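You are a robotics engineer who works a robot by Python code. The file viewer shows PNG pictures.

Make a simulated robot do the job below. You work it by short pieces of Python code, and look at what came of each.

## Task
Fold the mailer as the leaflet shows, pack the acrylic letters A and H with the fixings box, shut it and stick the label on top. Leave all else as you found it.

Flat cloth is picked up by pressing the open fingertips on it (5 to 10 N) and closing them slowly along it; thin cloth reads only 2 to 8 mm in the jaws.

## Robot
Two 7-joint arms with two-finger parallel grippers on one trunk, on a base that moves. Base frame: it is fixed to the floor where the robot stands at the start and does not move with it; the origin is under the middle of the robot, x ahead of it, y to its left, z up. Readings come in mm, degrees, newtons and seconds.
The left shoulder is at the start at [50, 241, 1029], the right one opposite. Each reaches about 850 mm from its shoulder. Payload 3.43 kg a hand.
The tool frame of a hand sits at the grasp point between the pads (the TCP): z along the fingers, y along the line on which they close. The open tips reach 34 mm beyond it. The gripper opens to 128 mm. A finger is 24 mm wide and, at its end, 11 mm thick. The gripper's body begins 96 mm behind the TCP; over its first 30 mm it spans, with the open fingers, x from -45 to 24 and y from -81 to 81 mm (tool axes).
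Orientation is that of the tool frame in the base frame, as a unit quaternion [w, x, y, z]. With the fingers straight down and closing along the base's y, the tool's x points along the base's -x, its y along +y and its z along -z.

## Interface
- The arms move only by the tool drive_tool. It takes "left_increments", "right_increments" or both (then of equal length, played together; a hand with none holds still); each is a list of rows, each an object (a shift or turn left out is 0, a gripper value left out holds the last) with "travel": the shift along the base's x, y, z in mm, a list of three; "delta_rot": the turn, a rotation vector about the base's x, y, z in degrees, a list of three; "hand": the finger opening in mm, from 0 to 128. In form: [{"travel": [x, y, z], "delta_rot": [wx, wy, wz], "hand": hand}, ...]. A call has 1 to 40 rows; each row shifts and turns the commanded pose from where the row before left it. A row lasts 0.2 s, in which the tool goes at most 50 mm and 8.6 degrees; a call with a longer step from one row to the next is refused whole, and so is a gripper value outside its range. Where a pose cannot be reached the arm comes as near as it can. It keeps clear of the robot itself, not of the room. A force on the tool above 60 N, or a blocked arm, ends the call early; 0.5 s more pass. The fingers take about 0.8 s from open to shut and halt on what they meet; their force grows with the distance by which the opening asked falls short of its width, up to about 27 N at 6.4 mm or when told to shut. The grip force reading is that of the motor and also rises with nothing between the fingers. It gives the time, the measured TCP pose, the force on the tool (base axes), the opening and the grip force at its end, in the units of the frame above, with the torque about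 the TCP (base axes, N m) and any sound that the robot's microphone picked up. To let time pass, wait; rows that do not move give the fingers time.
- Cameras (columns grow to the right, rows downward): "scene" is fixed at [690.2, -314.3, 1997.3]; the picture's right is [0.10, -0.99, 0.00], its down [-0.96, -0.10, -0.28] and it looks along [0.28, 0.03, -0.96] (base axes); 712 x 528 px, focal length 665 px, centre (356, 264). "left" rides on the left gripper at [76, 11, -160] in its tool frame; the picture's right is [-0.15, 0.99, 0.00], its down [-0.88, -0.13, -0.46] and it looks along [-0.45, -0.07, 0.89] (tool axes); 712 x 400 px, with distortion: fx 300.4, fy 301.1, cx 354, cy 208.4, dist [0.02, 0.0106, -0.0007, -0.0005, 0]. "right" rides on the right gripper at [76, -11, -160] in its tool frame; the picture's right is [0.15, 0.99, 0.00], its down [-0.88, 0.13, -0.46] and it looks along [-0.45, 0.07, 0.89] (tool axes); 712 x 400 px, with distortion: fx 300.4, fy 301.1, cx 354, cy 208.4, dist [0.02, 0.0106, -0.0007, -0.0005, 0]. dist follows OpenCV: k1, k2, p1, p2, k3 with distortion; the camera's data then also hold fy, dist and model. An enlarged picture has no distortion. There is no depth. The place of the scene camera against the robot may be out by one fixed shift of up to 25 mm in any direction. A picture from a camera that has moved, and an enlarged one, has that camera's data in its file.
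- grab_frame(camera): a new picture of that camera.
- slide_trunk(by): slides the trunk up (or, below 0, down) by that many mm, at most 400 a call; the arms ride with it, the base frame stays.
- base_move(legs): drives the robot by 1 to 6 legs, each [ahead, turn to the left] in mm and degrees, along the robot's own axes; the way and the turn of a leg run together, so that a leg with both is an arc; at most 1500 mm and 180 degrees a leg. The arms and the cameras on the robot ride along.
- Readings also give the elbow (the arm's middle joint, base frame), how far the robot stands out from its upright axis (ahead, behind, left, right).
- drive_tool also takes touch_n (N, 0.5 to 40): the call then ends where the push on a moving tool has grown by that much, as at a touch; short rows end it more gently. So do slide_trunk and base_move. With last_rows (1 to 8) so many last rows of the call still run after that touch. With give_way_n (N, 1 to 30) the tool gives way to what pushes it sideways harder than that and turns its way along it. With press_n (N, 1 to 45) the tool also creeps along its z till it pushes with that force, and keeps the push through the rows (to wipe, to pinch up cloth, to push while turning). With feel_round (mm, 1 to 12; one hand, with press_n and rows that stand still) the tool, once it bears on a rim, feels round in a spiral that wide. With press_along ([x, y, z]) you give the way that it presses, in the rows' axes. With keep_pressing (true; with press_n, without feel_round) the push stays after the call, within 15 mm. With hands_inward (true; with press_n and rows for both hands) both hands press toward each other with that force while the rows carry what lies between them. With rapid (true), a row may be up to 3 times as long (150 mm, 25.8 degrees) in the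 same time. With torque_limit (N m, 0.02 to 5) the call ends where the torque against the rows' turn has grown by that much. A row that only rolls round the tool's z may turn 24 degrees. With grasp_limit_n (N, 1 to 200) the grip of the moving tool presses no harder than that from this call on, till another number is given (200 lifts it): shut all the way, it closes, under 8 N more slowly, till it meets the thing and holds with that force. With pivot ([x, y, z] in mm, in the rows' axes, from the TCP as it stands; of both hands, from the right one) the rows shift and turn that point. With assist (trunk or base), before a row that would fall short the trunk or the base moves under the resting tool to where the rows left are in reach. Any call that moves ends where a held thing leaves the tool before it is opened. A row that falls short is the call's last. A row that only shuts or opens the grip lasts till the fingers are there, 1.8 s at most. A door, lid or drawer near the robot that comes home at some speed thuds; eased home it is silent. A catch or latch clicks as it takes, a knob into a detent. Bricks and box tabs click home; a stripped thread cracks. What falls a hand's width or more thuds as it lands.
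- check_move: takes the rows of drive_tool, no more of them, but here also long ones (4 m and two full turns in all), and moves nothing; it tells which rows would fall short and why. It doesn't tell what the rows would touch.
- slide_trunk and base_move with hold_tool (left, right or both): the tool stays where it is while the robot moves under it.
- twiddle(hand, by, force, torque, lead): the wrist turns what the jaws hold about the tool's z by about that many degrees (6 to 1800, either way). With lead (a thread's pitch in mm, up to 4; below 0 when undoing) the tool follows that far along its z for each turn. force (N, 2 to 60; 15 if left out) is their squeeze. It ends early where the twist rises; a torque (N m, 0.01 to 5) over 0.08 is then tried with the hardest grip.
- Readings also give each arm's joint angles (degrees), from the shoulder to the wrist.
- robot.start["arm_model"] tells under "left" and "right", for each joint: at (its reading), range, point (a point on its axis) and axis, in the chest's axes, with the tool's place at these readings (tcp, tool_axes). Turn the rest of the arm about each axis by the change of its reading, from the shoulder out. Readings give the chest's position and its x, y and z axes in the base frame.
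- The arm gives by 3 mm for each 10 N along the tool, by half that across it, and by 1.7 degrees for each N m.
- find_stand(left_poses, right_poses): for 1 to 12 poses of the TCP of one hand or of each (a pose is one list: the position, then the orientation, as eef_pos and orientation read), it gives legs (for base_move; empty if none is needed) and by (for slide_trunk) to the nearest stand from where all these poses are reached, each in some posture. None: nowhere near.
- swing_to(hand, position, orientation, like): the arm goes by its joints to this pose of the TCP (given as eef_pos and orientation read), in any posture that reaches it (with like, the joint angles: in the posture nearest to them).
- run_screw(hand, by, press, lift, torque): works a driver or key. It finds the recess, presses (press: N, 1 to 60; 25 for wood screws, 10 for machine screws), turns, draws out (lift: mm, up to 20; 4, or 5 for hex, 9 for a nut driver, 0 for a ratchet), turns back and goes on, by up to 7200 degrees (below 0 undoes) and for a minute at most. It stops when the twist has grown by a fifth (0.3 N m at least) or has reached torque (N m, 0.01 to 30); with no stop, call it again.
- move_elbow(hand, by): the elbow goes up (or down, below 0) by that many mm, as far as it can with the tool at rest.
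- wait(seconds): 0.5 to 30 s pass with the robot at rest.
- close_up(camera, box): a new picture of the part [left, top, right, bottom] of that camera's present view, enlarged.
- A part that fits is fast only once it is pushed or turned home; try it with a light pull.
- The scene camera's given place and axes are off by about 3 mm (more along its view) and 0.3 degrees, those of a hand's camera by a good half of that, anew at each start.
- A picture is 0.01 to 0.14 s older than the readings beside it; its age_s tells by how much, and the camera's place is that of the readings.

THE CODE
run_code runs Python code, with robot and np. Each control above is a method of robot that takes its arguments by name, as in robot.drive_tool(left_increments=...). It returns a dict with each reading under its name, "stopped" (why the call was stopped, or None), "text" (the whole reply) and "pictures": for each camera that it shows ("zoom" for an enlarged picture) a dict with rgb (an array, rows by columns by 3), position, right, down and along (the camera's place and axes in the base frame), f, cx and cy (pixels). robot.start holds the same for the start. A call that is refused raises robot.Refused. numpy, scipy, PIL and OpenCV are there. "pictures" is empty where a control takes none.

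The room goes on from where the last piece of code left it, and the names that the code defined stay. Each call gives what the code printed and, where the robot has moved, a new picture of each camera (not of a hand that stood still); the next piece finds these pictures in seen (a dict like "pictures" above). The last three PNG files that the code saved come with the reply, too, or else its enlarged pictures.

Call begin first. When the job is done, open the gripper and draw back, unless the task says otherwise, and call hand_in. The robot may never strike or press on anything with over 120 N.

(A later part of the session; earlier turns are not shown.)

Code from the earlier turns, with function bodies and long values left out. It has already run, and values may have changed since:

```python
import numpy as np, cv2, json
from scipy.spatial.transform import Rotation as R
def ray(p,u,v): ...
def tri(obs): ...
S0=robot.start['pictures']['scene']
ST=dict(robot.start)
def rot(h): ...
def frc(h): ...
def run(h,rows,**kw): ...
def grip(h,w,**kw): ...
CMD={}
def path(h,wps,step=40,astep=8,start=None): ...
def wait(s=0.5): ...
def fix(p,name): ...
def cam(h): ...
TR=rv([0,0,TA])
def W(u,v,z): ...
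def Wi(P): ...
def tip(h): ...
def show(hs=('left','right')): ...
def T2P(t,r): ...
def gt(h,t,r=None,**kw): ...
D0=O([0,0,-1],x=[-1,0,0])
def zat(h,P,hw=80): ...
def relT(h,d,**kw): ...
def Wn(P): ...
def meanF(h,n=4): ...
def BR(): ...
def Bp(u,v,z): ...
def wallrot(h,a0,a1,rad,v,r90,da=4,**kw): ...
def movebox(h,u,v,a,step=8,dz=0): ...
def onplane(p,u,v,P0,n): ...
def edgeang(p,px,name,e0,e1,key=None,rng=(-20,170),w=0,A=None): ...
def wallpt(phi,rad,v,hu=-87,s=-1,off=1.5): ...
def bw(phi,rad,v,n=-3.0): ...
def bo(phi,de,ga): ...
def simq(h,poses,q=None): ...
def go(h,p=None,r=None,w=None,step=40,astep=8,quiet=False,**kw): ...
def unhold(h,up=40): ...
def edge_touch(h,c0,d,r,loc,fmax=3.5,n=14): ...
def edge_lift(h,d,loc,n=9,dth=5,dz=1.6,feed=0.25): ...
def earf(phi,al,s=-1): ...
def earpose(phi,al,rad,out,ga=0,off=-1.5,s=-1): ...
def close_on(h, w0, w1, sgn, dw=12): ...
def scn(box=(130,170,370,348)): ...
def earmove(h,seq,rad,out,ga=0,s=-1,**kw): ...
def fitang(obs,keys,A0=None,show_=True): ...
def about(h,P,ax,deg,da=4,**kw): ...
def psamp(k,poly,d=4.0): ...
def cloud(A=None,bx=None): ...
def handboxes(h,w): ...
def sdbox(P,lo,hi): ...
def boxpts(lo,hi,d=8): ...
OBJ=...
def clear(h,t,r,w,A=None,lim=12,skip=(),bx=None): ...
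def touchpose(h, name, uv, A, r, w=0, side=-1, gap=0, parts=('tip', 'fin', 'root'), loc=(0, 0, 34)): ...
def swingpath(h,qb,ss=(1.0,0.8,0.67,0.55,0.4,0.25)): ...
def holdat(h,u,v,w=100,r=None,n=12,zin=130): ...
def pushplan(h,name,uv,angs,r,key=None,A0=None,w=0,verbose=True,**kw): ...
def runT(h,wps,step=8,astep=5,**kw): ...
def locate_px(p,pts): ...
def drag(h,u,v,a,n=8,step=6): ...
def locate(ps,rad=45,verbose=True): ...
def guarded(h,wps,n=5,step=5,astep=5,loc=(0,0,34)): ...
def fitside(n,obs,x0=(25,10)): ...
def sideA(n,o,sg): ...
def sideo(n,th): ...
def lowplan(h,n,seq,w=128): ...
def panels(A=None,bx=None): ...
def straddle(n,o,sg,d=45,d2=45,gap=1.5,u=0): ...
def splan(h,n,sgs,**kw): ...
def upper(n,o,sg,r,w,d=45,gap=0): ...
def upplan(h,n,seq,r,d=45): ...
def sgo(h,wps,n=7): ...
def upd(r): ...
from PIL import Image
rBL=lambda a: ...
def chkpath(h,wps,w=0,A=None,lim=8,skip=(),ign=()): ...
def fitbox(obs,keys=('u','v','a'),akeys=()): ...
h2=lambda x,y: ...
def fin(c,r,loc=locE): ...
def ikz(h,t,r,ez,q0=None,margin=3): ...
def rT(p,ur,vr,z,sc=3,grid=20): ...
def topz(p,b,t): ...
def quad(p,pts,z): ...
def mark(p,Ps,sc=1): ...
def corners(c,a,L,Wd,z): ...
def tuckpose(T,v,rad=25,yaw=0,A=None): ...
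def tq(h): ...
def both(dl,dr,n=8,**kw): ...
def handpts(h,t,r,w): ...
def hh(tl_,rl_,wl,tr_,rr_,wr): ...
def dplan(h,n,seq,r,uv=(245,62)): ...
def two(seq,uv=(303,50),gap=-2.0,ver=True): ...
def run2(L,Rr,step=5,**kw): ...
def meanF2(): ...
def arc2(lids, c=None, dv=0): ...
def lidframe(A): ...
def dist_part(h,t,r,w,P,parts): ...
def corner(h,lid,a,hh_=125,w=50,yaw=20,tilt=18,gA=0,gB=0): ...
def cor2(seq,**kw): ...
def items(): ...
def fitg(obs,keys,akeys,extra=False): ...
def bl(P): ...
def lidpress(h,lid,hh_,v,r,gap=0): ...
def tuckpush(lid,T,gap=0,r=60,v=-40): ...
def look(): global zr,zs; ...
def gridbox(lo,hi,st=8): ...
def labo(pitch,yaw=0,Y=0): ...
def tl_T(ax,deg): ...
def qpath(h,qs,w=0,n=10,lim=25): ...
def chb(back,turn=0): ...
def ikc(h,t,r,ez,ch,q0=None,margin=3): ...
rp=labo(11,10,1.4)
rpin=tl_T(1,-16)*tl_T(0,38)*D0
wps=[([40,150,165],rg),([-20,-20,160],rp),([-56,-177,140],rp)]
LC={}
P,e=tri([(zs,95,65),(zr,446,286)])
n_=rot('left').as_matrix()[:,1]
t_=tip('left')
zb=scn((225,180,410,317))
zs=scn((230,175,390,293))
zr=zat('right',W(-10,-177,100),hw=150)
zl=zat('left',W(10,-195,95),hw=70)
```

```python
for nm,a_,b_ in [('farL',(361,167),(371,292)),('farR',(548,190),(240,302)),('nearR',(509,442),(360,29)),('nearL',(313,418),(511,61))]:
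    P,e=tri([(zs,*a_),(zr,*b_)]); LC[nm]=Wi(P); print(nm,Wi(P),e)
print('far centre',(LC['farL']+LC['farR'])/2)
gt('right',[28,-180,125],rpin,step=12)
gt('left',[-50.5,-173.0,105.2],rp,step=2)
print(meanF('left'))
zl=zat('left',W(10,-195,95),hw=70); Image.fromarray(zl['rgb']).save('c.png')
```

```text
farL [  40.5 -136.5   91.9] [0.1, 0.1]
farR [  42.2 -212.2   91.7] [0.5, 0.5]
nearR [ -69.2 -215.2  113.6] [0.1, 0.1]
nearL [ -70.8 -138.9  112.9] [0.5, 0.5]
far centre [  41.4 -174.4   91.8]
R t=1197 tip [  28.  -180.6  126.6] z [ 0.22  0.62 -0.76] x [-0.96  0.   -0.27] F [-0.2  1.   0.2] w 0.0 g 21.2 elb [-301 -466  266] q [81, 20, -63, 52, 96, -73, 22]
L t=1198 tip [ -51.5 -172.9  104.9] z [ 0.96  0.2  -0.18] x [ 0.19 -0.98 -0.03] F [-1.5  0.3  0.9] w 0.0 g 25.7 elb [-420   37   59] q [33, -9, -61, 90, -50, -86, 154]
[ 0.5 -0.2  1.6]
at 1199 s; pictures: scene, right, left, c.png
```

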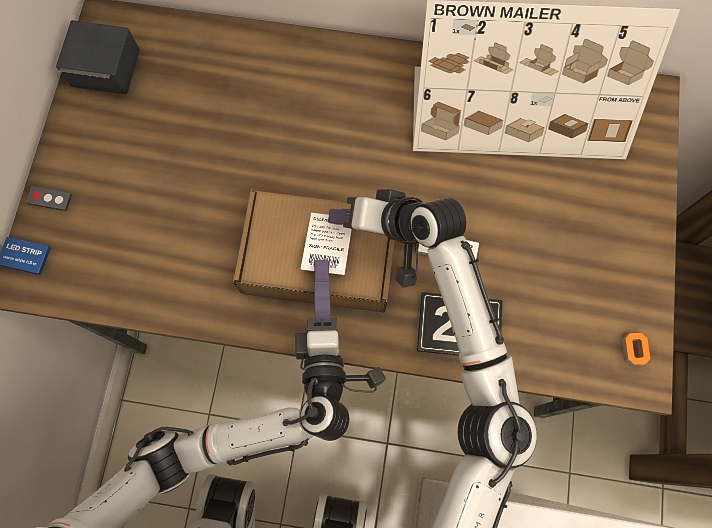

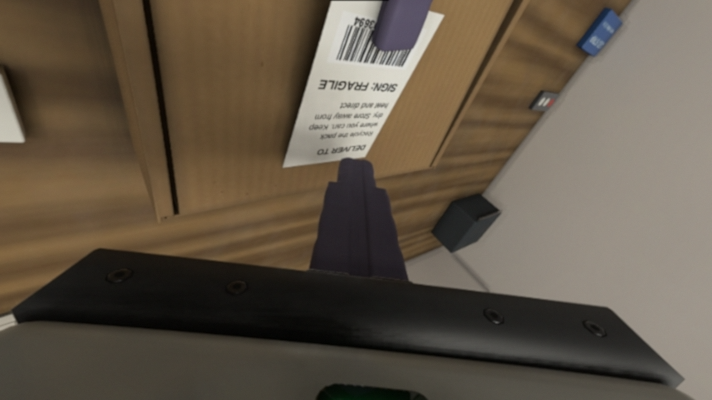

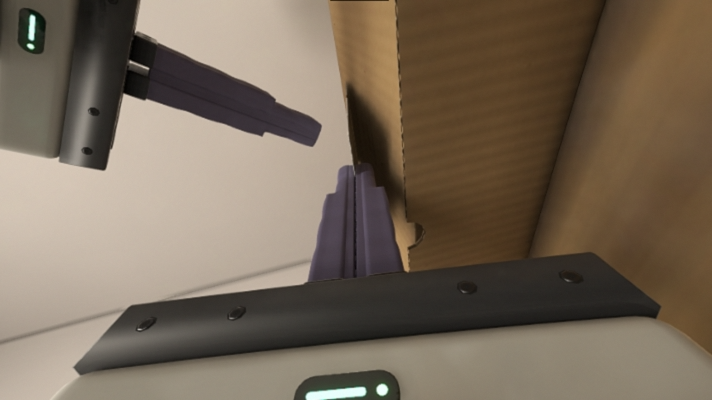

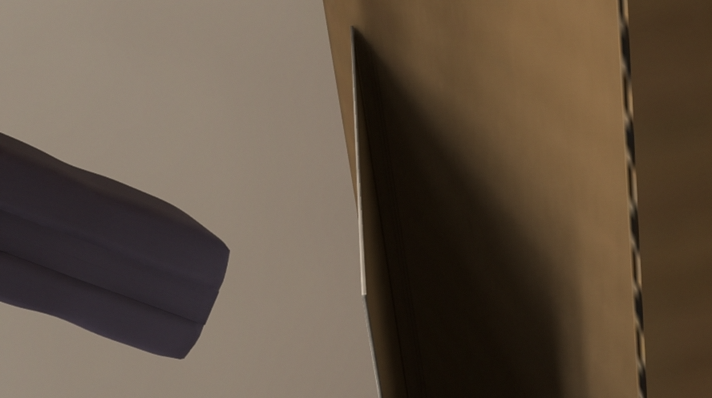

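```python
gt('right',[39,-167,108],rpin,step=6)
f0=meanF('right'); print(f0)
for i in range(12):
    relT('right',[0,0,-1.5],quiet=True)
    f=meanF('right'); print(f,Wi(tip('right')))
    if f[2]-f0[2]>1.8: break
show()
zl=zat('left',W(10,-185,95),hw=70); Image.fromarray(zl['rgb']).save('c.png')
```

```text
R t=1201 tip [  37.7 -166.1  107.4] z [ 0.22  0.62 -0.76] x [-0.96  0.   -0.27] F [0.4 0.2 0. ] w 0.0 g 21.3 elb [-296 -447  269] q [81, 16, -65, 47, 97, -71, 19]
[-0.3  0.4  0.4]
[-0.2 -1.  -0.9] [  37.6 -168.5  106.6]
[0.1 0.5 0.3] [  38.4 -166.2  104.8]
[0.8 0.6 0.6] [  38.4 -167.1  103.8]
[-0.3 -0.9  0.2] [  38.6 -166.6  102.7]
[0.4 0.1 0. ] [  37.9 -166.5  100.8]
[ 0.1 -0.4  0.3] [  39.  -166.6  100. ]
[ 1.2 -2.   1.8] [  37.1 -165.5   99.5]
[-0.9 -0.1  4. ] [  37.2 -166.8   99.7]
L t=1213 tip [ -51.5 -172.7  104.5] z [ 0.96  0.2  -0.18] x [ 0.19 -0.98 -0.03] F [0.3 1.  0.3] w 0.0 g 25.7 elb [-420   36   56] q [33, -9, -61, 90, -51, -86, 154]
R t=1213 tip [  37.2 -166.8   99.7] z [ 0.22  0.62 -0.76] x [-0.96  0.   -0.27] F [-0.9 -0.1  4. ] w 0.0 g 21.7 elb [-298 -448  262] q [80, 16, -64, 46, 96, -70, 18]
at 1213 s; pictures: scene, right, c.png
```

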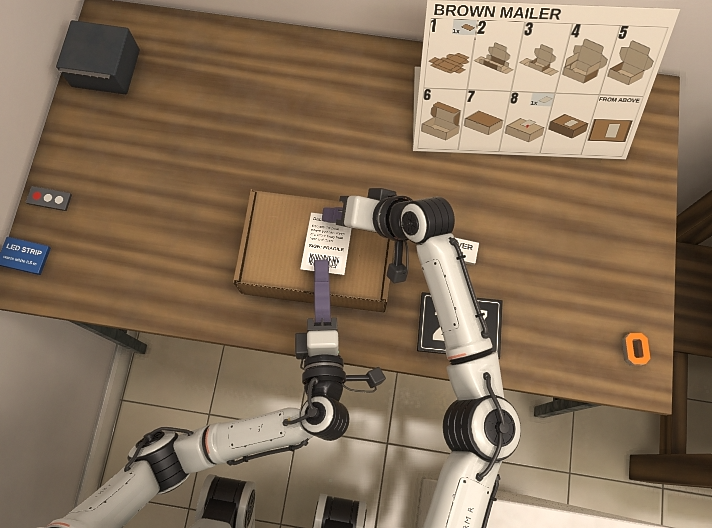

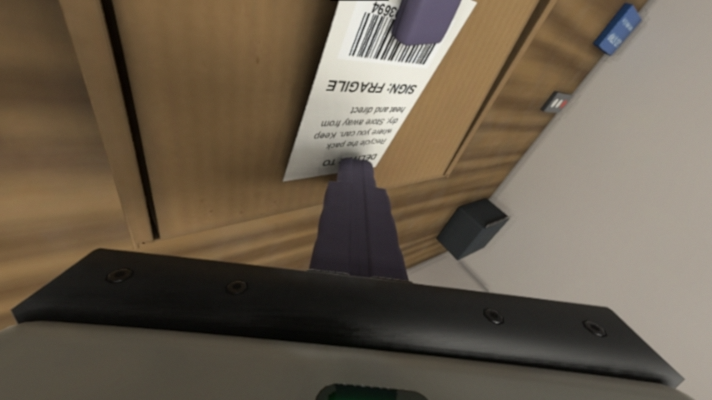

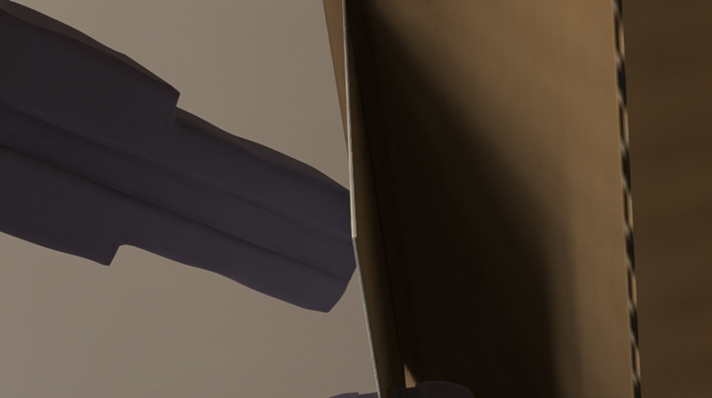

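```python
grip('left',8); print(meanF2())
relT('left',[-8,-1,0],step=2,quiet=True); print(meanF2())
zl=zat('left',W(-10,-185,95),hw=90); Image.fromarray(zl['rgb']).save('c.png')
relT('left',[-22,-2,0],step=2,quiet=True); print(meanF2())
show()
zl=zat('left',W(-10,-185,95),hw=90); Image.fromarray(zl['rgb']).save('b.png')
zs=scn((230,175,390,293)); Image.fromarray(zs['rgb']).save('a.png')
```

```text
L t=1214 tip [ -51.1 -172.   102.9] z [ 0.96  0.2  -0.19] x [ 0.2  -0.98 -0.03] F [ 0.9  0.8 -0.4] w 8.3 g 0.5 elb [-422   37   59] q [33, -9, -61, 90, -50, -86, 154]
(array([ 0.7,  0.6, -0.8]), array([-2.2, -0.6,  3.5]))
(array([-0.1,  0.5,  0.5]), array([-0.6, -0.4,  3.7]))
(array([-0.2, -0. ,  0.8]), array([-0.5, -0.3, -0.1]))
L t=1220 tip [ -80.4 -176.1  104.1] z [ 0.96  0.2  -0.19] x [ 0.19 -0.98 -0.03] F [-0.2 -0.   0.8] w 8.2 g 0.2 elb [-433   34   51] q [30, -10, -63, 94, -53, -89, 153]
R t=1220 tip [  37.5 -164.9   97.4] z [ 0.22  0.62 -0.76] x [-0.96  0.   -0.27] F [-0.5 -0.3 -0.1] w 0.0 g 21.0 elb [-298 -448  265] q [80, 16, -65, 46, 96, -70, 18]
at 1221 s; pictures: scene, left, c.png, b.png, a.png
```

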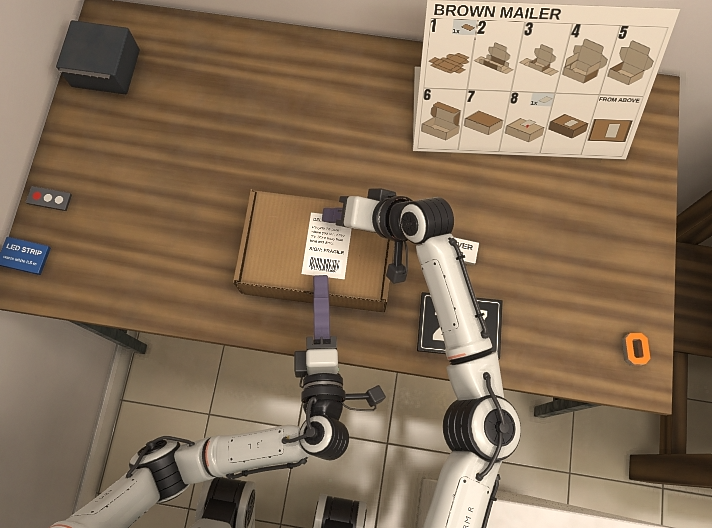

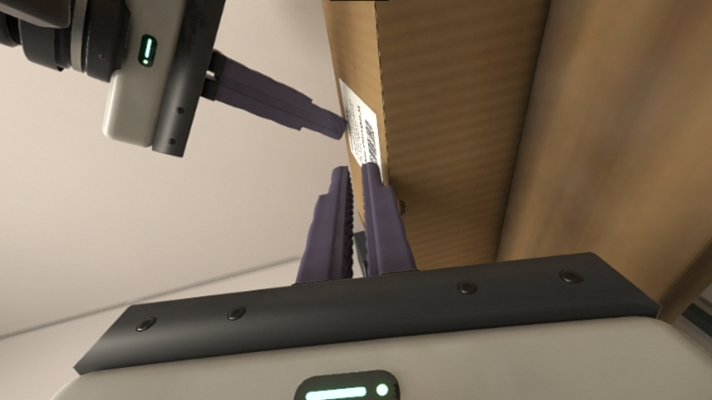

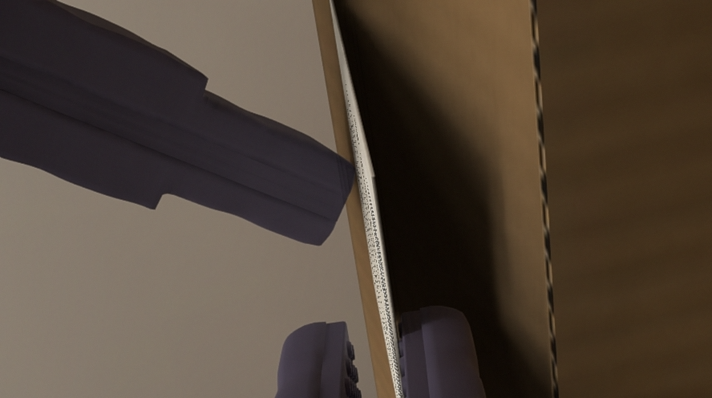

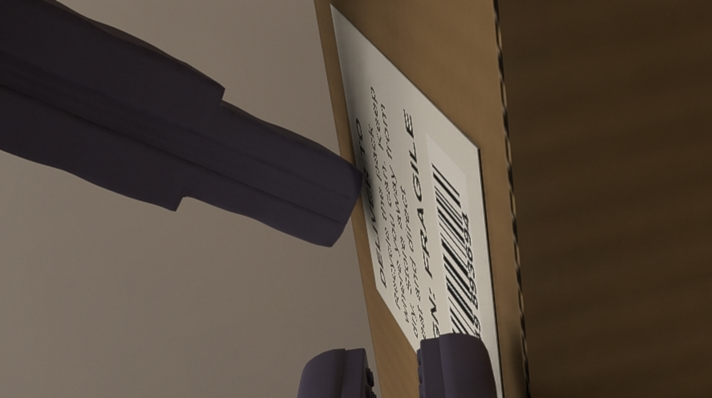

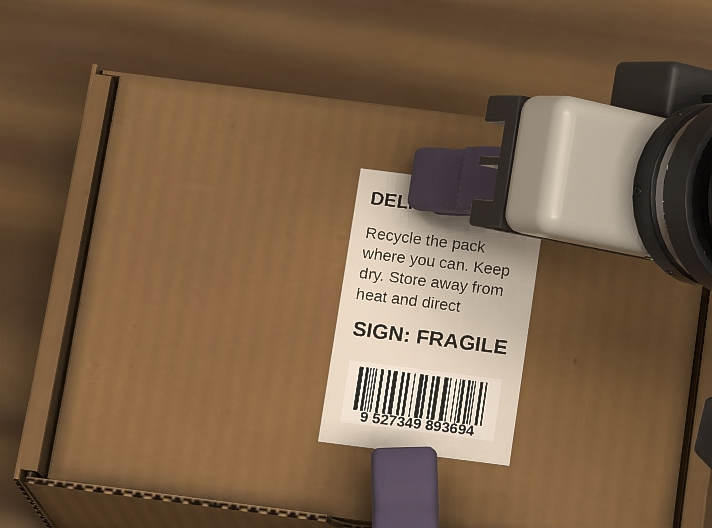

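```python
relT('left',[-15,0,12],step=6,quiet=True)
relT('left',[-25,60,30],step=15)
relT('right',[0,0,10],step=5,quiet=True)
off=np.array([9.7,8.7,0])
def presslab(u,v,n=8,dw=1.0):
    c=Bp(u,v-20,0); zl_=86.7+0.03*u
    gt('right',[c[0]+off[0],c[1]+off[1],zl_+9+7],rpin,step=12,quiet=True)
    r=gt('right',[c[0]+off[0],c[1]+off[1],zl_+9-9],rpin,step=2,quiet=True,touch_n=n)
    wait(dw); print((u,v),'F',TR.inv().apply(frc('right')),'tip',Wi(tip('right')),r['stopped'])
    relT('right',[0,0,9],step=5,quiet=True)
presslab(0,0)
zs=scn((230,175,390,293)); Image.fromarray(zs['rgb']).save('a.png')
```

```text
L t=1223 tip [-121.1 -115.5  146.6] z [ 0.96  0.19 -0.19] x [ 0.19 -0.98 -0.03] F [-0.   0.2  0.3] w 8.2 g 0.1 elb [-443   77   36] q [27, -2, -62, 115, -52, -96, 142]
  >> stopped in row 8 (right hand): the force on the tool changed by as much as was asked; the commanded pose now lies on the row's line, as far along as the tool got
(0, 0) F [0.4 0.9 2.4] tip [  -5.8 -168.1   94.5] stopped in row 8 (right hand): the force on the tool changed by as much as was asked; the commanded pose now lies on the row's line, as far along as the tool got
at 1229 s; pictures: scene, right, left, a.png
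```

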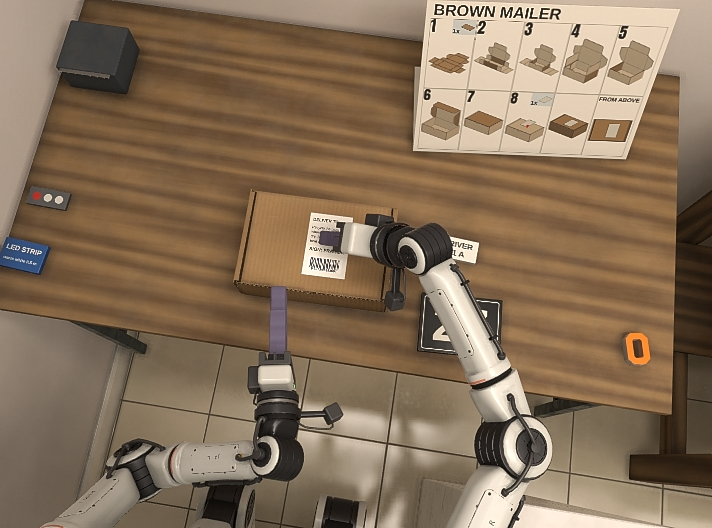

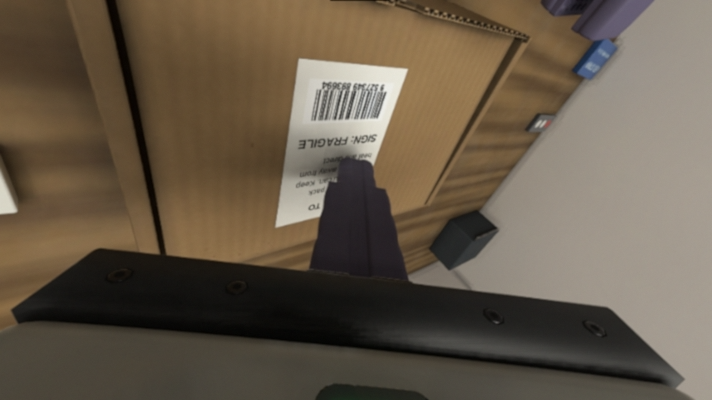

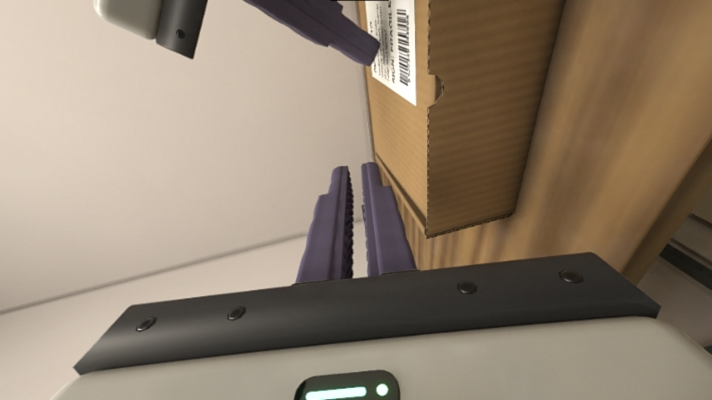

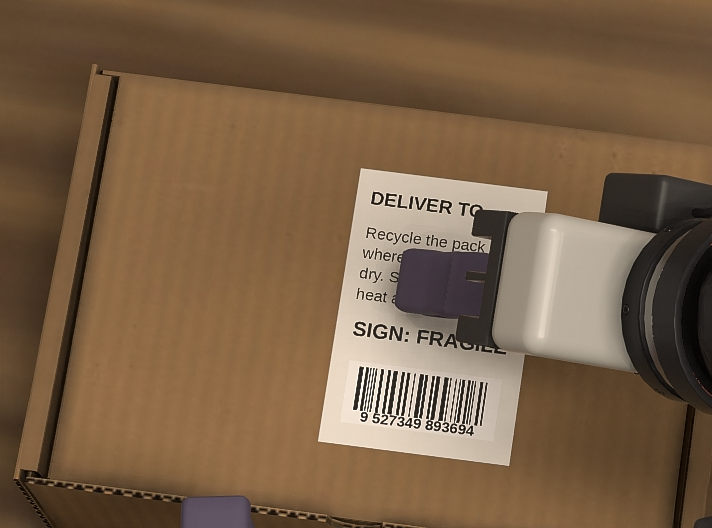

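```python
import io,contextlib
def presslab(u,v,n=4,dw=1.5,F=8.5):
    c=Bp(u,v-20,0); zl_=85.8+0.035*u
    with contextlib.redirect_stdout(io.StringIO()) as bf:
        gt('right',[c[0]+off[0],c[1]+off[1],zl_+9+7],rpin,step=12,quiet=True)
        r=gt('right',[c[0]+off[0],c[1]+off[1],zl_+9-9],rpin,step=2,quiet=True,touch_n=n)
        for i in range(5):
            f=meanF('right',3)
            if f[2]>=F-1: break
            run('right',[dict(travel=[0,0,-float(np.clip((F-f[2])/3.0,0.8,2.0))])],check=False)
        wait(dw); f=TR.inv().apply(frc('right')); t=Wi(tip('right'))
        relT('right',[0,0,11],step=5,quiet=True)
    print((u,v),'F',f,'tip',t,[l for l in bf.getvalue().split('\n') if 'SOUND' in l])
for uv in [(0,0),(42,0),(42,24),(42,-24),(0,-24),(0,24)]: presslab(*uv)
zs=scn((230,175,390,293)); Image.fromarray(zs['rgb']).save('a.png')
```

```text
(0, 0) F [-1.3 -0.3  8.6] tip [  -5.6 -168.4   93.5] []
(42, 0) F [-1.2 -0.9  7.7] tip [  37.3 -165.9   94.9] []
(42, 24) F [ 0.  -2.4  8.6] tip [  34.9 -143.1   95.9] []
(42, -24) F [ 1.7 -0.5  7.4] tip [  37.3 -190.8   96.2] []
(0, -24) F [ 0.6 -1.8  8.3] tip [  -4.2 -193.3   93.5] []
(0, 24) F [-3.3 -2.3  9. ] tip [  -6.  -143.5   93.4] []
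at 1293 s; pictures: scene, right, a.png
```

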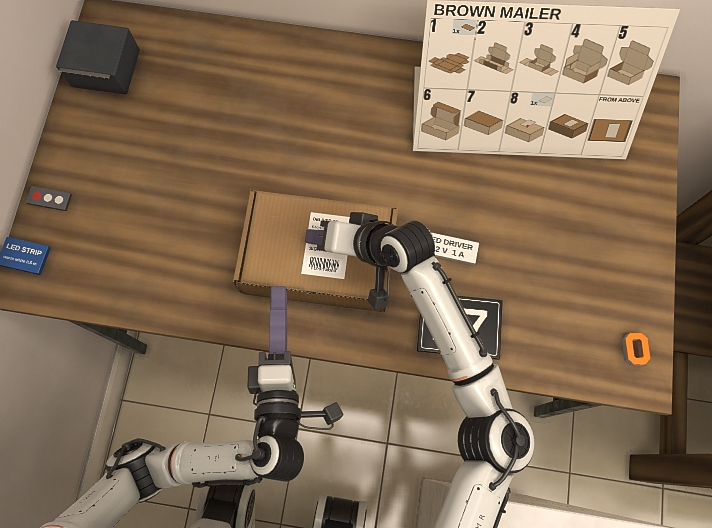

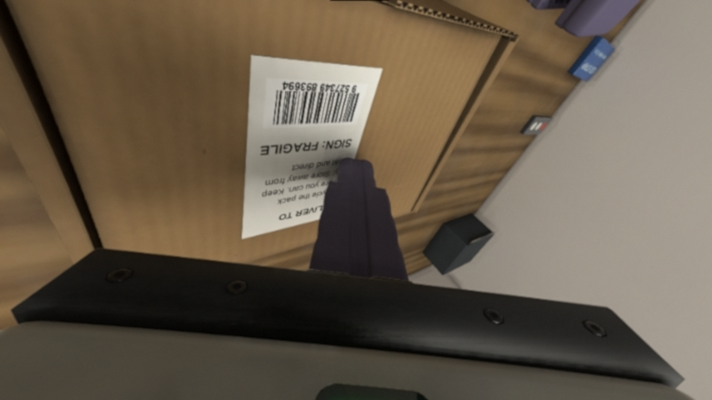

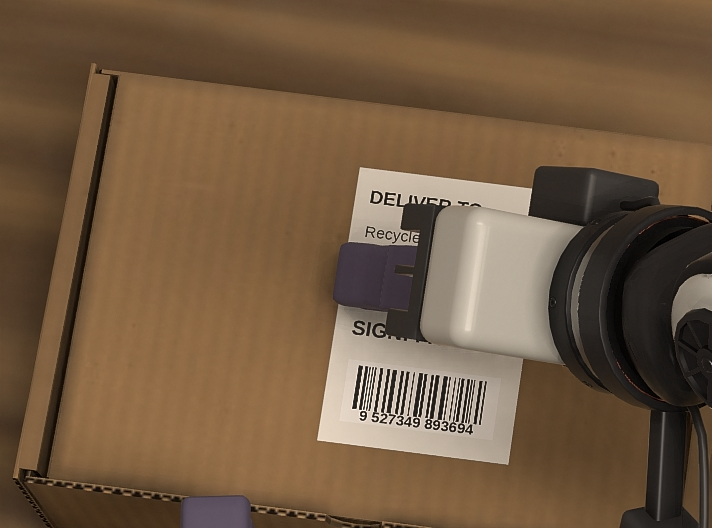

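```python
g_=min(hh(Wi(tip('left')),rot('left'),8,[-49,v_,92],rpin,0) for v_ in (-145,-195)); print(g_)
if g_[0]>20:
    for uv in [(-42,24),(-42,0),(-42,-24)]: presslab(*uv)
gt('right',[-30,-200,130],rpin,step=12)
gt('right',[-20,-300,170],rpin,step=20)
zs=scn((225,180,410,317)); Image.fromarray(zs['rgb']).save('a.png')
Image.fromarray(rT(zs,(-130,100),(-320,10),86.5,sc=3)).save('b.png')
zl=zat('left',W(-20,-175,88),hw=110); Image.fromarray(zl['rgb']).save('c.png')
```

```text
(57.5, 'fin+')
(-42, 24) F [-0.4 -1.2  7.5] tip [ -47.6 -146.3   91.3] []
(-42, 0) F [-2.7 -0.3  7.4] tip [ -47.9 -169.    92.4] []
(-42, -24) F [-2.6 -1.1  7.3] tip [ -46.2 -192.6   91.4] []
R t=1326 tip [ -29.7 -199.1  129.2] z [ 0.22  0.62 -0.76] x [-0.96 -0.   -0.28] F [ 0.1 -1.2  0.3] w 0.0 g 21.4 elb [-330 -516  238] q [73, 30, -55, 75, 90, -76, 32]
R t=1327 tip [ -19.6 -300.9  169.8] z [ 0.22  0.62 -0.76] x [-0.96 -0.   -0.28] F [0.2 0.7 0.1] w 0.0 g 21.5 elb [-344 -552  262] q [76, 37, -50, 68, 96, -85, 21]
at 1327 s; pictures: scene, right, a.png, b.png, c.png
```

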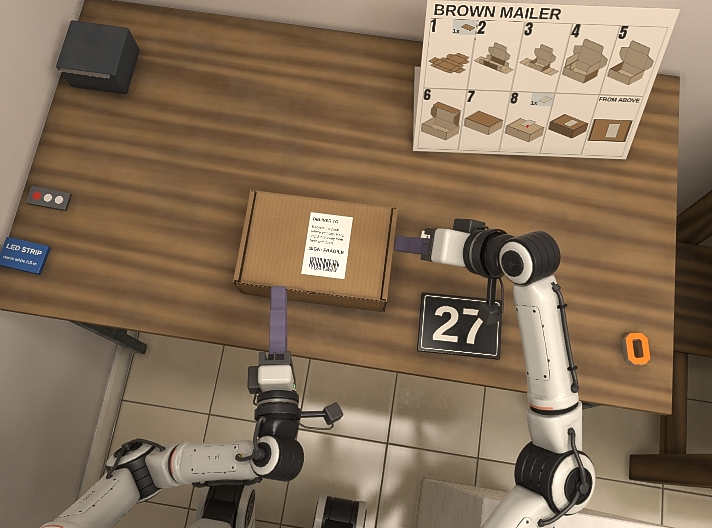

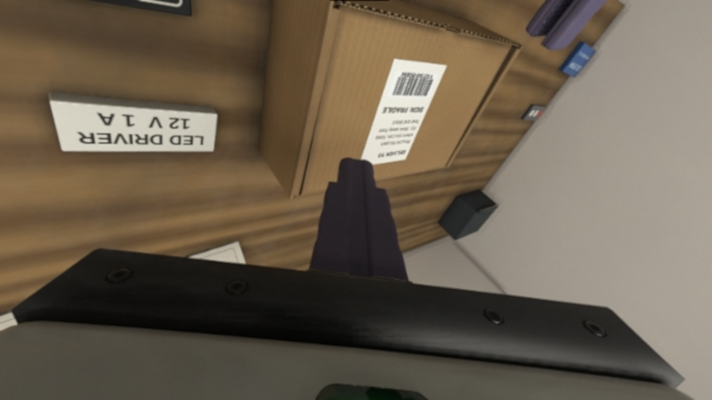

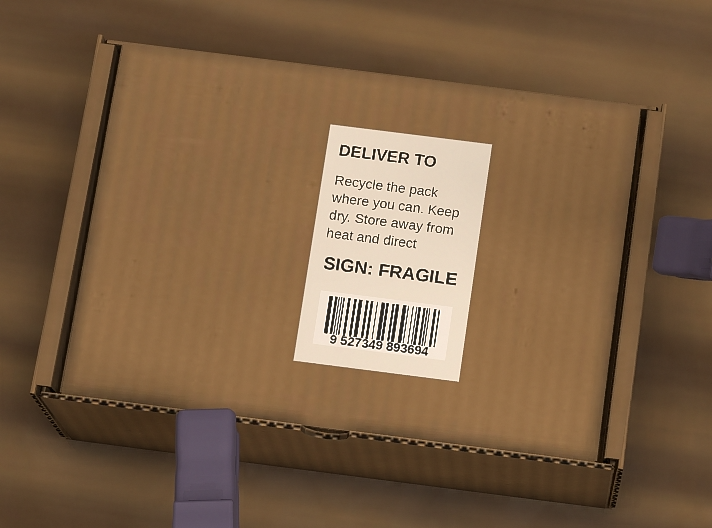

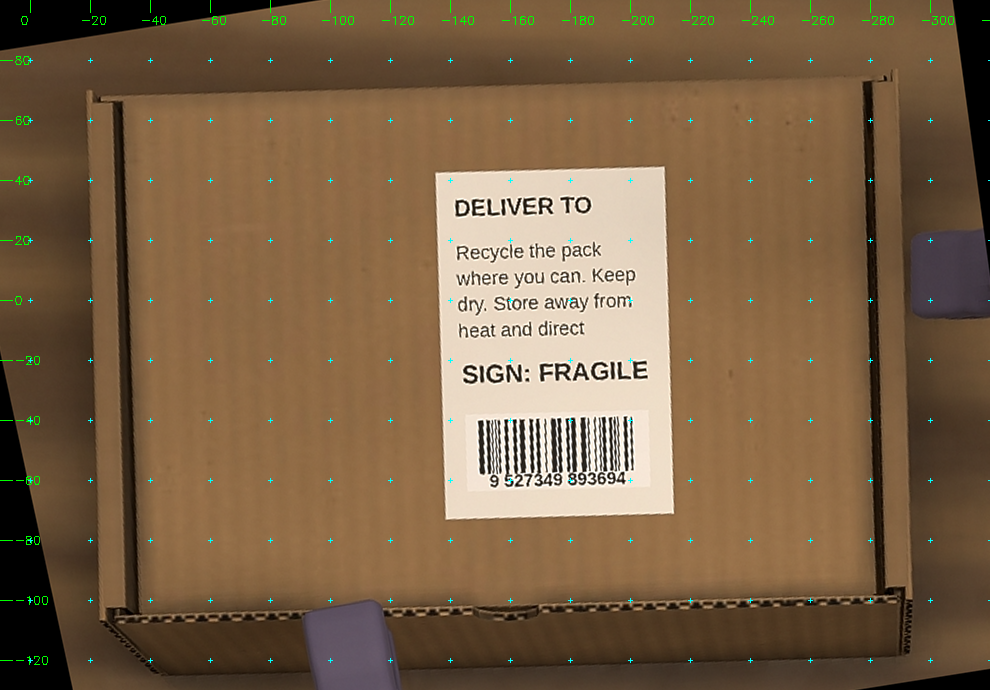

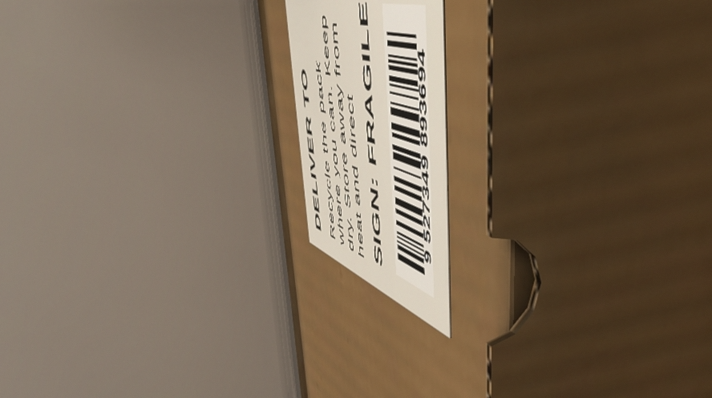

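```python
zA=scn((225,180,410,317))
c=Bp(0,-20,0)
gt('right',[c[0]+off[0],c[1]+off[1]-30,125],rpin,step=20,quiet=True)
gt('right',[c[0]+off[0],c[1]+off[1],102],rpin,step=10,quiet=True)
gt('right',[c[0]+off[0],c[1]+off[1],88],rpin,step=2,quiet=True,touch_n=3)
for i in range(4):
    f=meanF('right',3); print(f)
    if f[2]>=3.5: break
    run('right',[dict(travel=[0,0,-0.8])],check=False)
for i in range(3):
    relT('right',[0,1.7,0],quiet=True); print(meanF('right',3),Wi(tip('right')))
relT('right',[0,0,12],step=5,quiet=True)
gt('right',[-20,-300,170],rpin,step=20)
zB=scn((225,180,410,317))
a_=cv2.cvtColor(zA['rgb'],cv2.COLOR_RGB2GRAY).astype(np.float32); b_=cv2.cvtColor(zB['rgb'],cv2.COLOR_RGB2GRAY).astype(np.float32)
for nm,(x0,y0,x1,y1) in {'label top':(310,110,510,240),'label bottom':(285,270,480,390),'box farL':(80,20,160,100),'box nearR':(570,430,640,520),'notch':(280,410,370,450)}.items():
    print(nm,np.round(cv2.phaseCorrelate(a_[y0:y1,x0:x1].copy(),b_[y0:y1,x0:x1].copy(),cv2.createHanningWindow((x1-x0,y1-y0),cv2.CV_32F))[0],2))
Image.fromarray(np.hstack([zA['rgb'],zB['rgb']])).save('a.png')
```

```text
>> stopped in row 6 (right hand): the force on the tool changed by as much as was asked; the commanded pose now lies on the row's line, as far along as the tool got
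[-0.6 -0.   0.8]
[ 0.8 -1.7  2.3]
[ 1.2 -1.7  3.4]
[-0.  -1.1  5.3]
[ 0.6 -3.4  6. ] [  -6.2 -168.3   94.3]
[ 0.2 -2.8  5.4] [  -6.5 -165.7   94.8]
[-0.1 -3.8  4.1] [  -6. -164.   93.]
R t=1342 tip [ -19.3 -298.7  170.1] z [ 0.22  0.62 -0.76] x [-0.96  0.   -0.27] F [ 0.4 -0.1 -0.2] w 0.0 g 21.7 elb [-344 -547  260] q [76, 36, -49, 68, 95, -85, 21]
label top [-10.1  -1.5]
label bottom [-10.2  -2.4]
box farL [-9.9 -1.8]
box nearR [-10.3  -2.7]
notch [-10.   -2.3]
at 1342 s; pictures: scene, a.png
```

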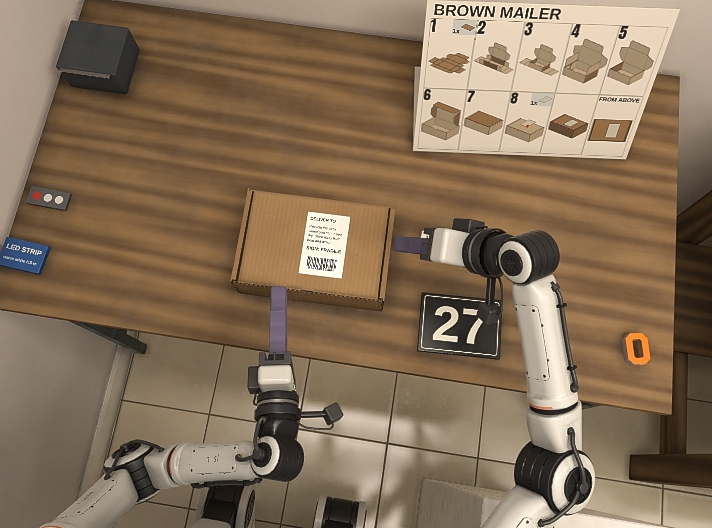

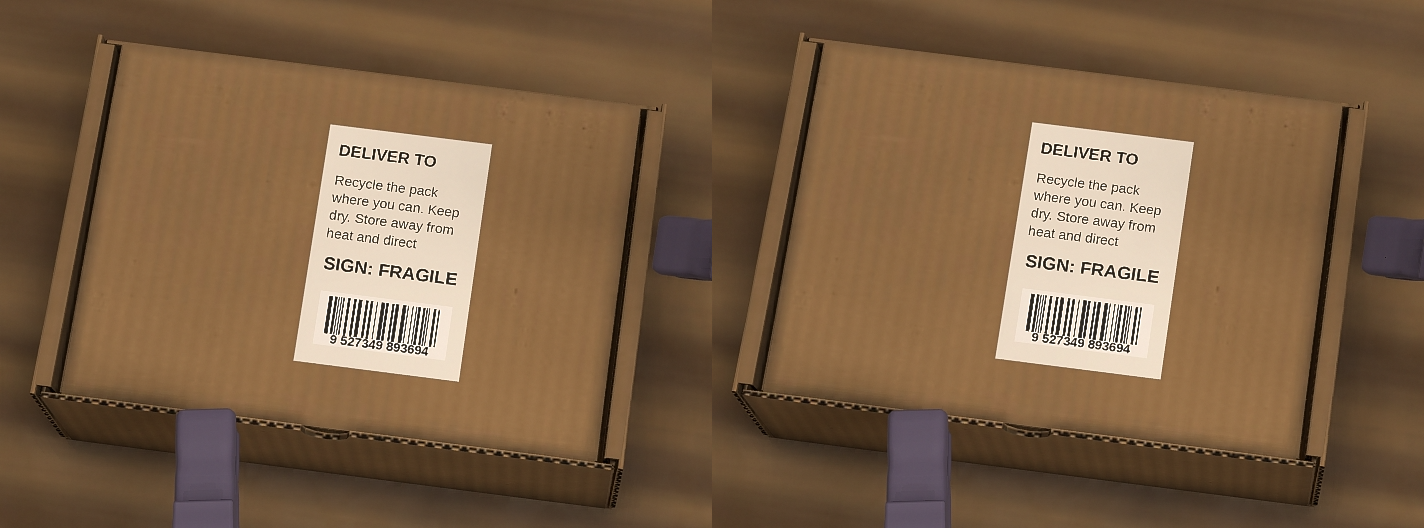

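```python
s0=fix(S0,'scene') if 'rgb' in S0 else None
zn=scn((0,170,140,290))
a0=rT(s0,(-170,70),(280,460),15,sc=3); a1=rT(zn,(-170,70),(280,460),15,sc=3)
Image.fromarray(np.hstack([a0,a1])).save('a.png')
sn=cam('scene')
Image.fromarray(np.hstack([s0['rgb'],sn['rgb']])).save('b.png')
Image.fromarray(zn['rgb']).save('c.png')
```

```text
at 1342 s; pictures: a.png, b.png, c.png
```

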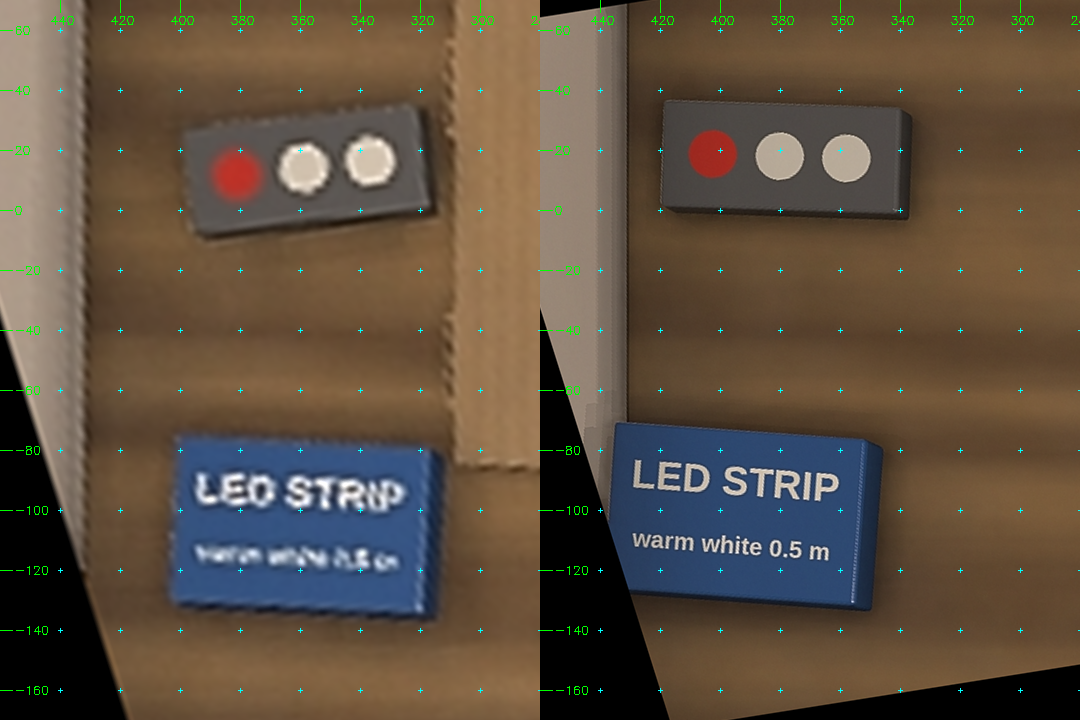

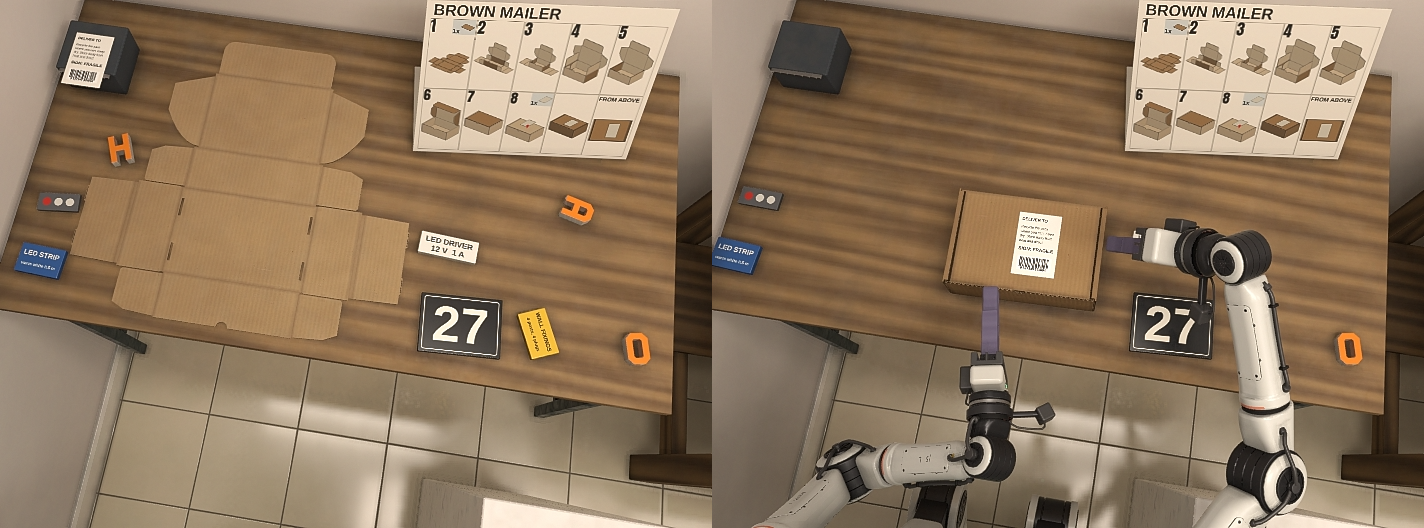

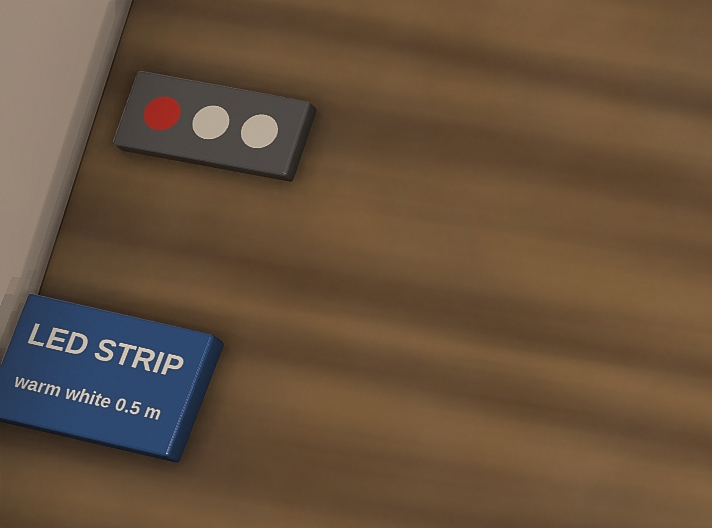

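```python
print('strip top',topz(zn,(179,461),(168,455)),'remote top',topz(zn,(292,181),(285,174)))
def pko(yaw,tilt=25): return tl_T(2,yaw)*tl_T(0,tilt)*tl_T(2,90)*D0
rs_=pko(-4); print((TR.inv()*rs_).as_matrix().round(2))
OBJ['strip']=gridbox((-131,351,-3),(-71,439,19)); OBJ['remote']=gridbox((0,340,-3),(38,422,13))
for ez in (150,220,290):
    q,e,el=ikz('left',[-102,392,5],rs_,ez); print(q.round(),round(e,1),el.round())
qs_,e,el=ikz('left',[-102,330,90],rs_,240); print(qs_.round(),e,el.round())
qpath('left',[qs_],lim=30)
```

```text
strip top (np.float64(7.25), np.float64(0.1328348759980948)) remote top (np.float64(5.0), np.float64(0.35343213495034703))
[[-0.1 -1.   0. ]
 [-0.9  0.1  0.4]
 [-0.4 -0.  -0.9]]
[  46.   36.  -17.   73.   14. -110.   80.] 0.0 [-394.  282.  150.]
[  60.   51.  -52.   73.   43. -101.   97.] 0.0 [-404.  335.  220.]
[ 83.  56. -91.  73.  64. -89. 105.] 0.0 [-399.  349.  290.]
[ 73. -20.  58.  79. -82. -91.  33.] 1.3737385320255564 [-305.   13.  235.]
[-71. -41. 200.] z [ 0.9  0.4 -0.1] elb [-419.   71.   56.] wr [-317. -146.  237.] []
[-43.  39. 243.] z [ 0.8  0.6 -0.1] elb [-397.   64.   73.] wr [-264. -112.  277.] []
[-32. 119. 272.] z [ 0.7  0.7 -0.2] elb [-378.   57.   91.] wr [-221.  -68.  315.] []
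[-34. 194. 285.] z [ 0.6  0.8 -0.2] elb [-361.   51.  111.] wr [-189.  -18.  348.] []
[-45. 259. 280.] z [ 0.5  0.8 -0.3] elb [-346.   45.  131.] wr [-165.   35.  372.] []
[-60. 309. 259.] z [ 0.3  0.8 -0.5] elb [-333.   39.  152.] wr [-149.   87.  385.] []
[-75. 343. 226.] z [ 0.2  0.8 -0.6] elb [-323.   33.  173.] wr [-137.  135.  386.] []
[-88. 358. 183.] z [ 0.1  0.7 -0.7] elb [-315.   27.  194.] wr [-128.  174.  377.] []
[-97. 354. 137.] z [ 0.1  0.6 -0.8] elb [-309.   20.  214.] wr [-119.  203.  359.] []
[-102.  330.   90.] z [ 0.   0.4 -0.9] elb [-305.   13.  235.] wr [-109.  218.  335.] []
at 1342 s; pictures: none, as the robot has not moved
```

```python
qs_,e,el=ikz('left',[-102,330,80],rs_,215,q0=np.array([55,40,-40,80,35,-105,90.])); print(qs_.round(),e,el.round())
qpath('left',[qs_],lim=30)
```

```text
[  69.   49.  -56.   81.   48. -112.  103.] 5.2417756753886415 [-384.  327.  247.]
[-93. -91. 108.] z [ 0.9  0.2 -0.3] elb [-422.  106.   51.] wr [-345. -153.  183.] ['F/tip+ 11.1', 'LID/tip+ 10.4', 'T/tip+ 12.8']
[-70. -55.  75.] z [ 0.9  0.3 -0.4] elb [-404.  134.   66.] wr [-309. -131.  174.] ['F/fin+ -7.7', 'LID/fin+ -7.2', 'T/fin+ -8.0', 'FL/tip+ 11.7', 'L1/tip+ 15.0', 'L2/tip- 13.6', 'L3/tip+ 8.1', 'DL/tip+ 4.2']
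[-51.  -8.  49.] z [ 0.8  0.3 -0.5] elb [-388.  161.   84.] wr [-272. -103.  170.] ['F/fin+ -7.8', 'LID/fin- -7.9', 'T/fin- -5.0', 'FL/fin- -7.8', 'BL/tip- 29.7', 'L1/fin- -8.0', 'L2/fin- -7.8', 'L3/fin- -7.7', 'DL/fin- -7.3']
[-38.  46.  31.] z [ 0.7  0.4 -0.5] elb [-376.  187.  104.] wr [-236.  -70.  173.] ['F/root- 12.7', 'LID/body 19.6', 'T/body 20.2', 'FL/root- 13.2', 'L1/root- 9.1', 'L2/root- 9.8', 'L3/root- 15.2', 'DL/root- 21.7', 'table/tip+ 20.4']
[-32. 104.  22.] z [ 0.6  0.5 -0.6] elb [-367.  213.  126.] wr [-201.  -31.  183.] ['F/cam 21.5', 'LID/cam 28.0', 'T/cam 26.9', 'table/tip+ 12.3']
[-34. 161.  22.] z [ 0.5  0.6 -0.7] elb [-362.  239.  150.] wr [-171.   12.  200.] ['F/cam 3.2', 'LID/cam 12.8', 'T/cam 14.2', 'FL/cam 4.9', 'L1/cam 5.4', 'L2/cam 10.4', 'L3/cam 10.0', 'DL/cam 20.6', 'table/tip+ 12.6']
[-43. 214.  28.] z [ 0.4  0.6 -0.7] elb [-361.  263.  175.] wr [-145.   59.  224.] ['table/tip+ 20.1']
[-58. 262.  40.] z [ 0.2  0.6 -0.8] elb [-365.  286.  200.] wr [-126.  110.  252.] []
[-78. 301.  56.] z [ 0.1  0.5 -0.8] elb [-372.  307.  224.] wr [-115.  164.  286.] []
[-100.  331.   77.] z [ 0.1  0.4 -0.9] elb [-384.  327.  247.] wr [-114.  219.  322.] []
at 1342 s; pictures: none, as the robot has not moved
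```

```python
rs_=pko(-4,33)
rl=CMD['left'][1]
def slerp(a,b,t): return R.from_rotvec((b*a.inv()).as_rotvec()*t)*a
wps=[([-90,0,175],rl),([-50,200,160],rl),([-60,280,110],slerp(rl,rs_,0.5)),([-102,350,60],rs_),([-102,392,5],rs_,80)]
chkpath('left',wps,lim=25)
rows=path('left',[(T2P(w[0],w[1]),w[1],None) for w in wps],40,7)
print(len(rows),robot.check_move(left_increments=rows)['text'])
```

```text
[-90.   0. 175.] [ 27  15 -48 128 -37 -91 138] err 0.0 elb [-443.  170.   47.] {}
[-50. 200. 160.] [ 13  48 -20 128 -10 -64 147] err 0.0 elb [-525.  331.  110.] {}
[-60. 280. 110.] [ 39  51 -26 113  24 -96 118] err 0.0 elb [-448.  338.  164.] {}
[-102.  350.   60.] [  67   48  -58   81   40 -112  104] err 0.0 elb [-383.  323.  234.] {}
[-102.  392.    5.] [  61   51  -59   76   39 -102  102] err 0.0 elb [-400.  332.  220.] {'strip/tip-': 7.3, 'table/tip-': 1.5}
elbow v range 92.0 347.0
24 every row is in reach
at 1342 s; pictures: scene
```

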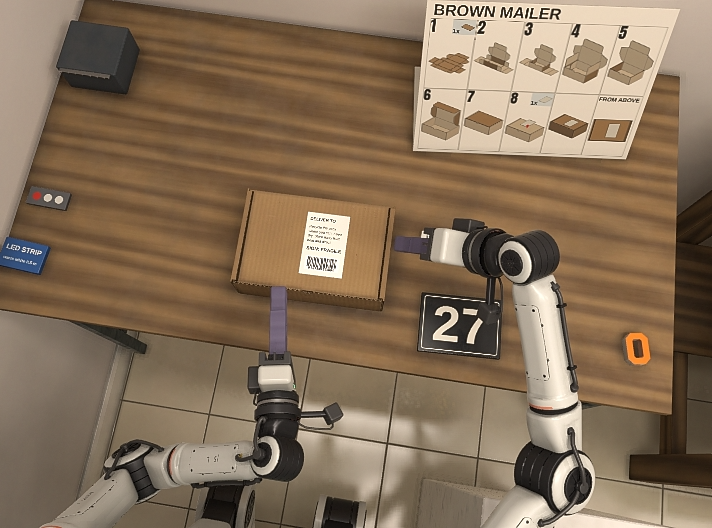

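```python
gt('left',[-90,0,175],rl,step=25)
gt('left',[-50,200,160],rl,step=25)
gt('left',[-60,280,110],slerp(rl,rs_,0.5),step=25,astep=6)
assert Wi(ST['left_elbow'])[1]<375
gt('left',[-102,360,50],rs_,step=20,astep=6)
grip('left',85)
zl=zat('left',W(-100,392,10),hw=150); Image.fromarray(zl['rgb']).save('a.png')
```

```text
L t=1344 tip [-92.3   0.1 175.2] z [ 0.96  0.19 -0.19] x [ 0.19 -0.98 -0.03] F [ 0.6  0.5 -0.7] w 8.2 g 0.1 elb [-445  165   40] q [27, 14, -47, 129, -37, -92, 136]
L t=1347 tip [-50.  199.9 159.5] z [ 0.96  0.2  -0.19] x [ 0.2  -0.98 -0.03] F [-0.   0.2  0.3] w 8.2 g 0.1 elb [-524  325   99] q [13, 47, -18, 129, -9, -64, 144]
L t=1349 tip [-62.4 278.6 109. ] z [ 0.62  0.36 -0.7 ] x [ 0.16 -0.93 -0.34] F [-0.8 -0.   0.2] w 8.2 g 0.0 elb [-446  336  155] q [39, 50, -25, 113, 24, -97, 117]
L t=1351 tip [-104.5  359.7   49.7] z [ 0.03  0.54 -0.84] x [-0.06 -0.84 -0.54] F [ 0.1  1.3 -0.2] w 8.2 g 0.1 elb [-387  308  193] q [58, 44, -43, 80, 28, -115, 96]
L t=1352 tip [-104.4  359.2   49.8] z [ 0.03  0.54 -0.84] x [-0.06 -0.84 -0.54] F [-0.8 -0.1 -0.3] w 85.2 g 0.0 elb [-384  311  192] q [58, 44, -43, 80, 28, -115, 96]
at 1352 s; pictures: scene, left, a.png
```

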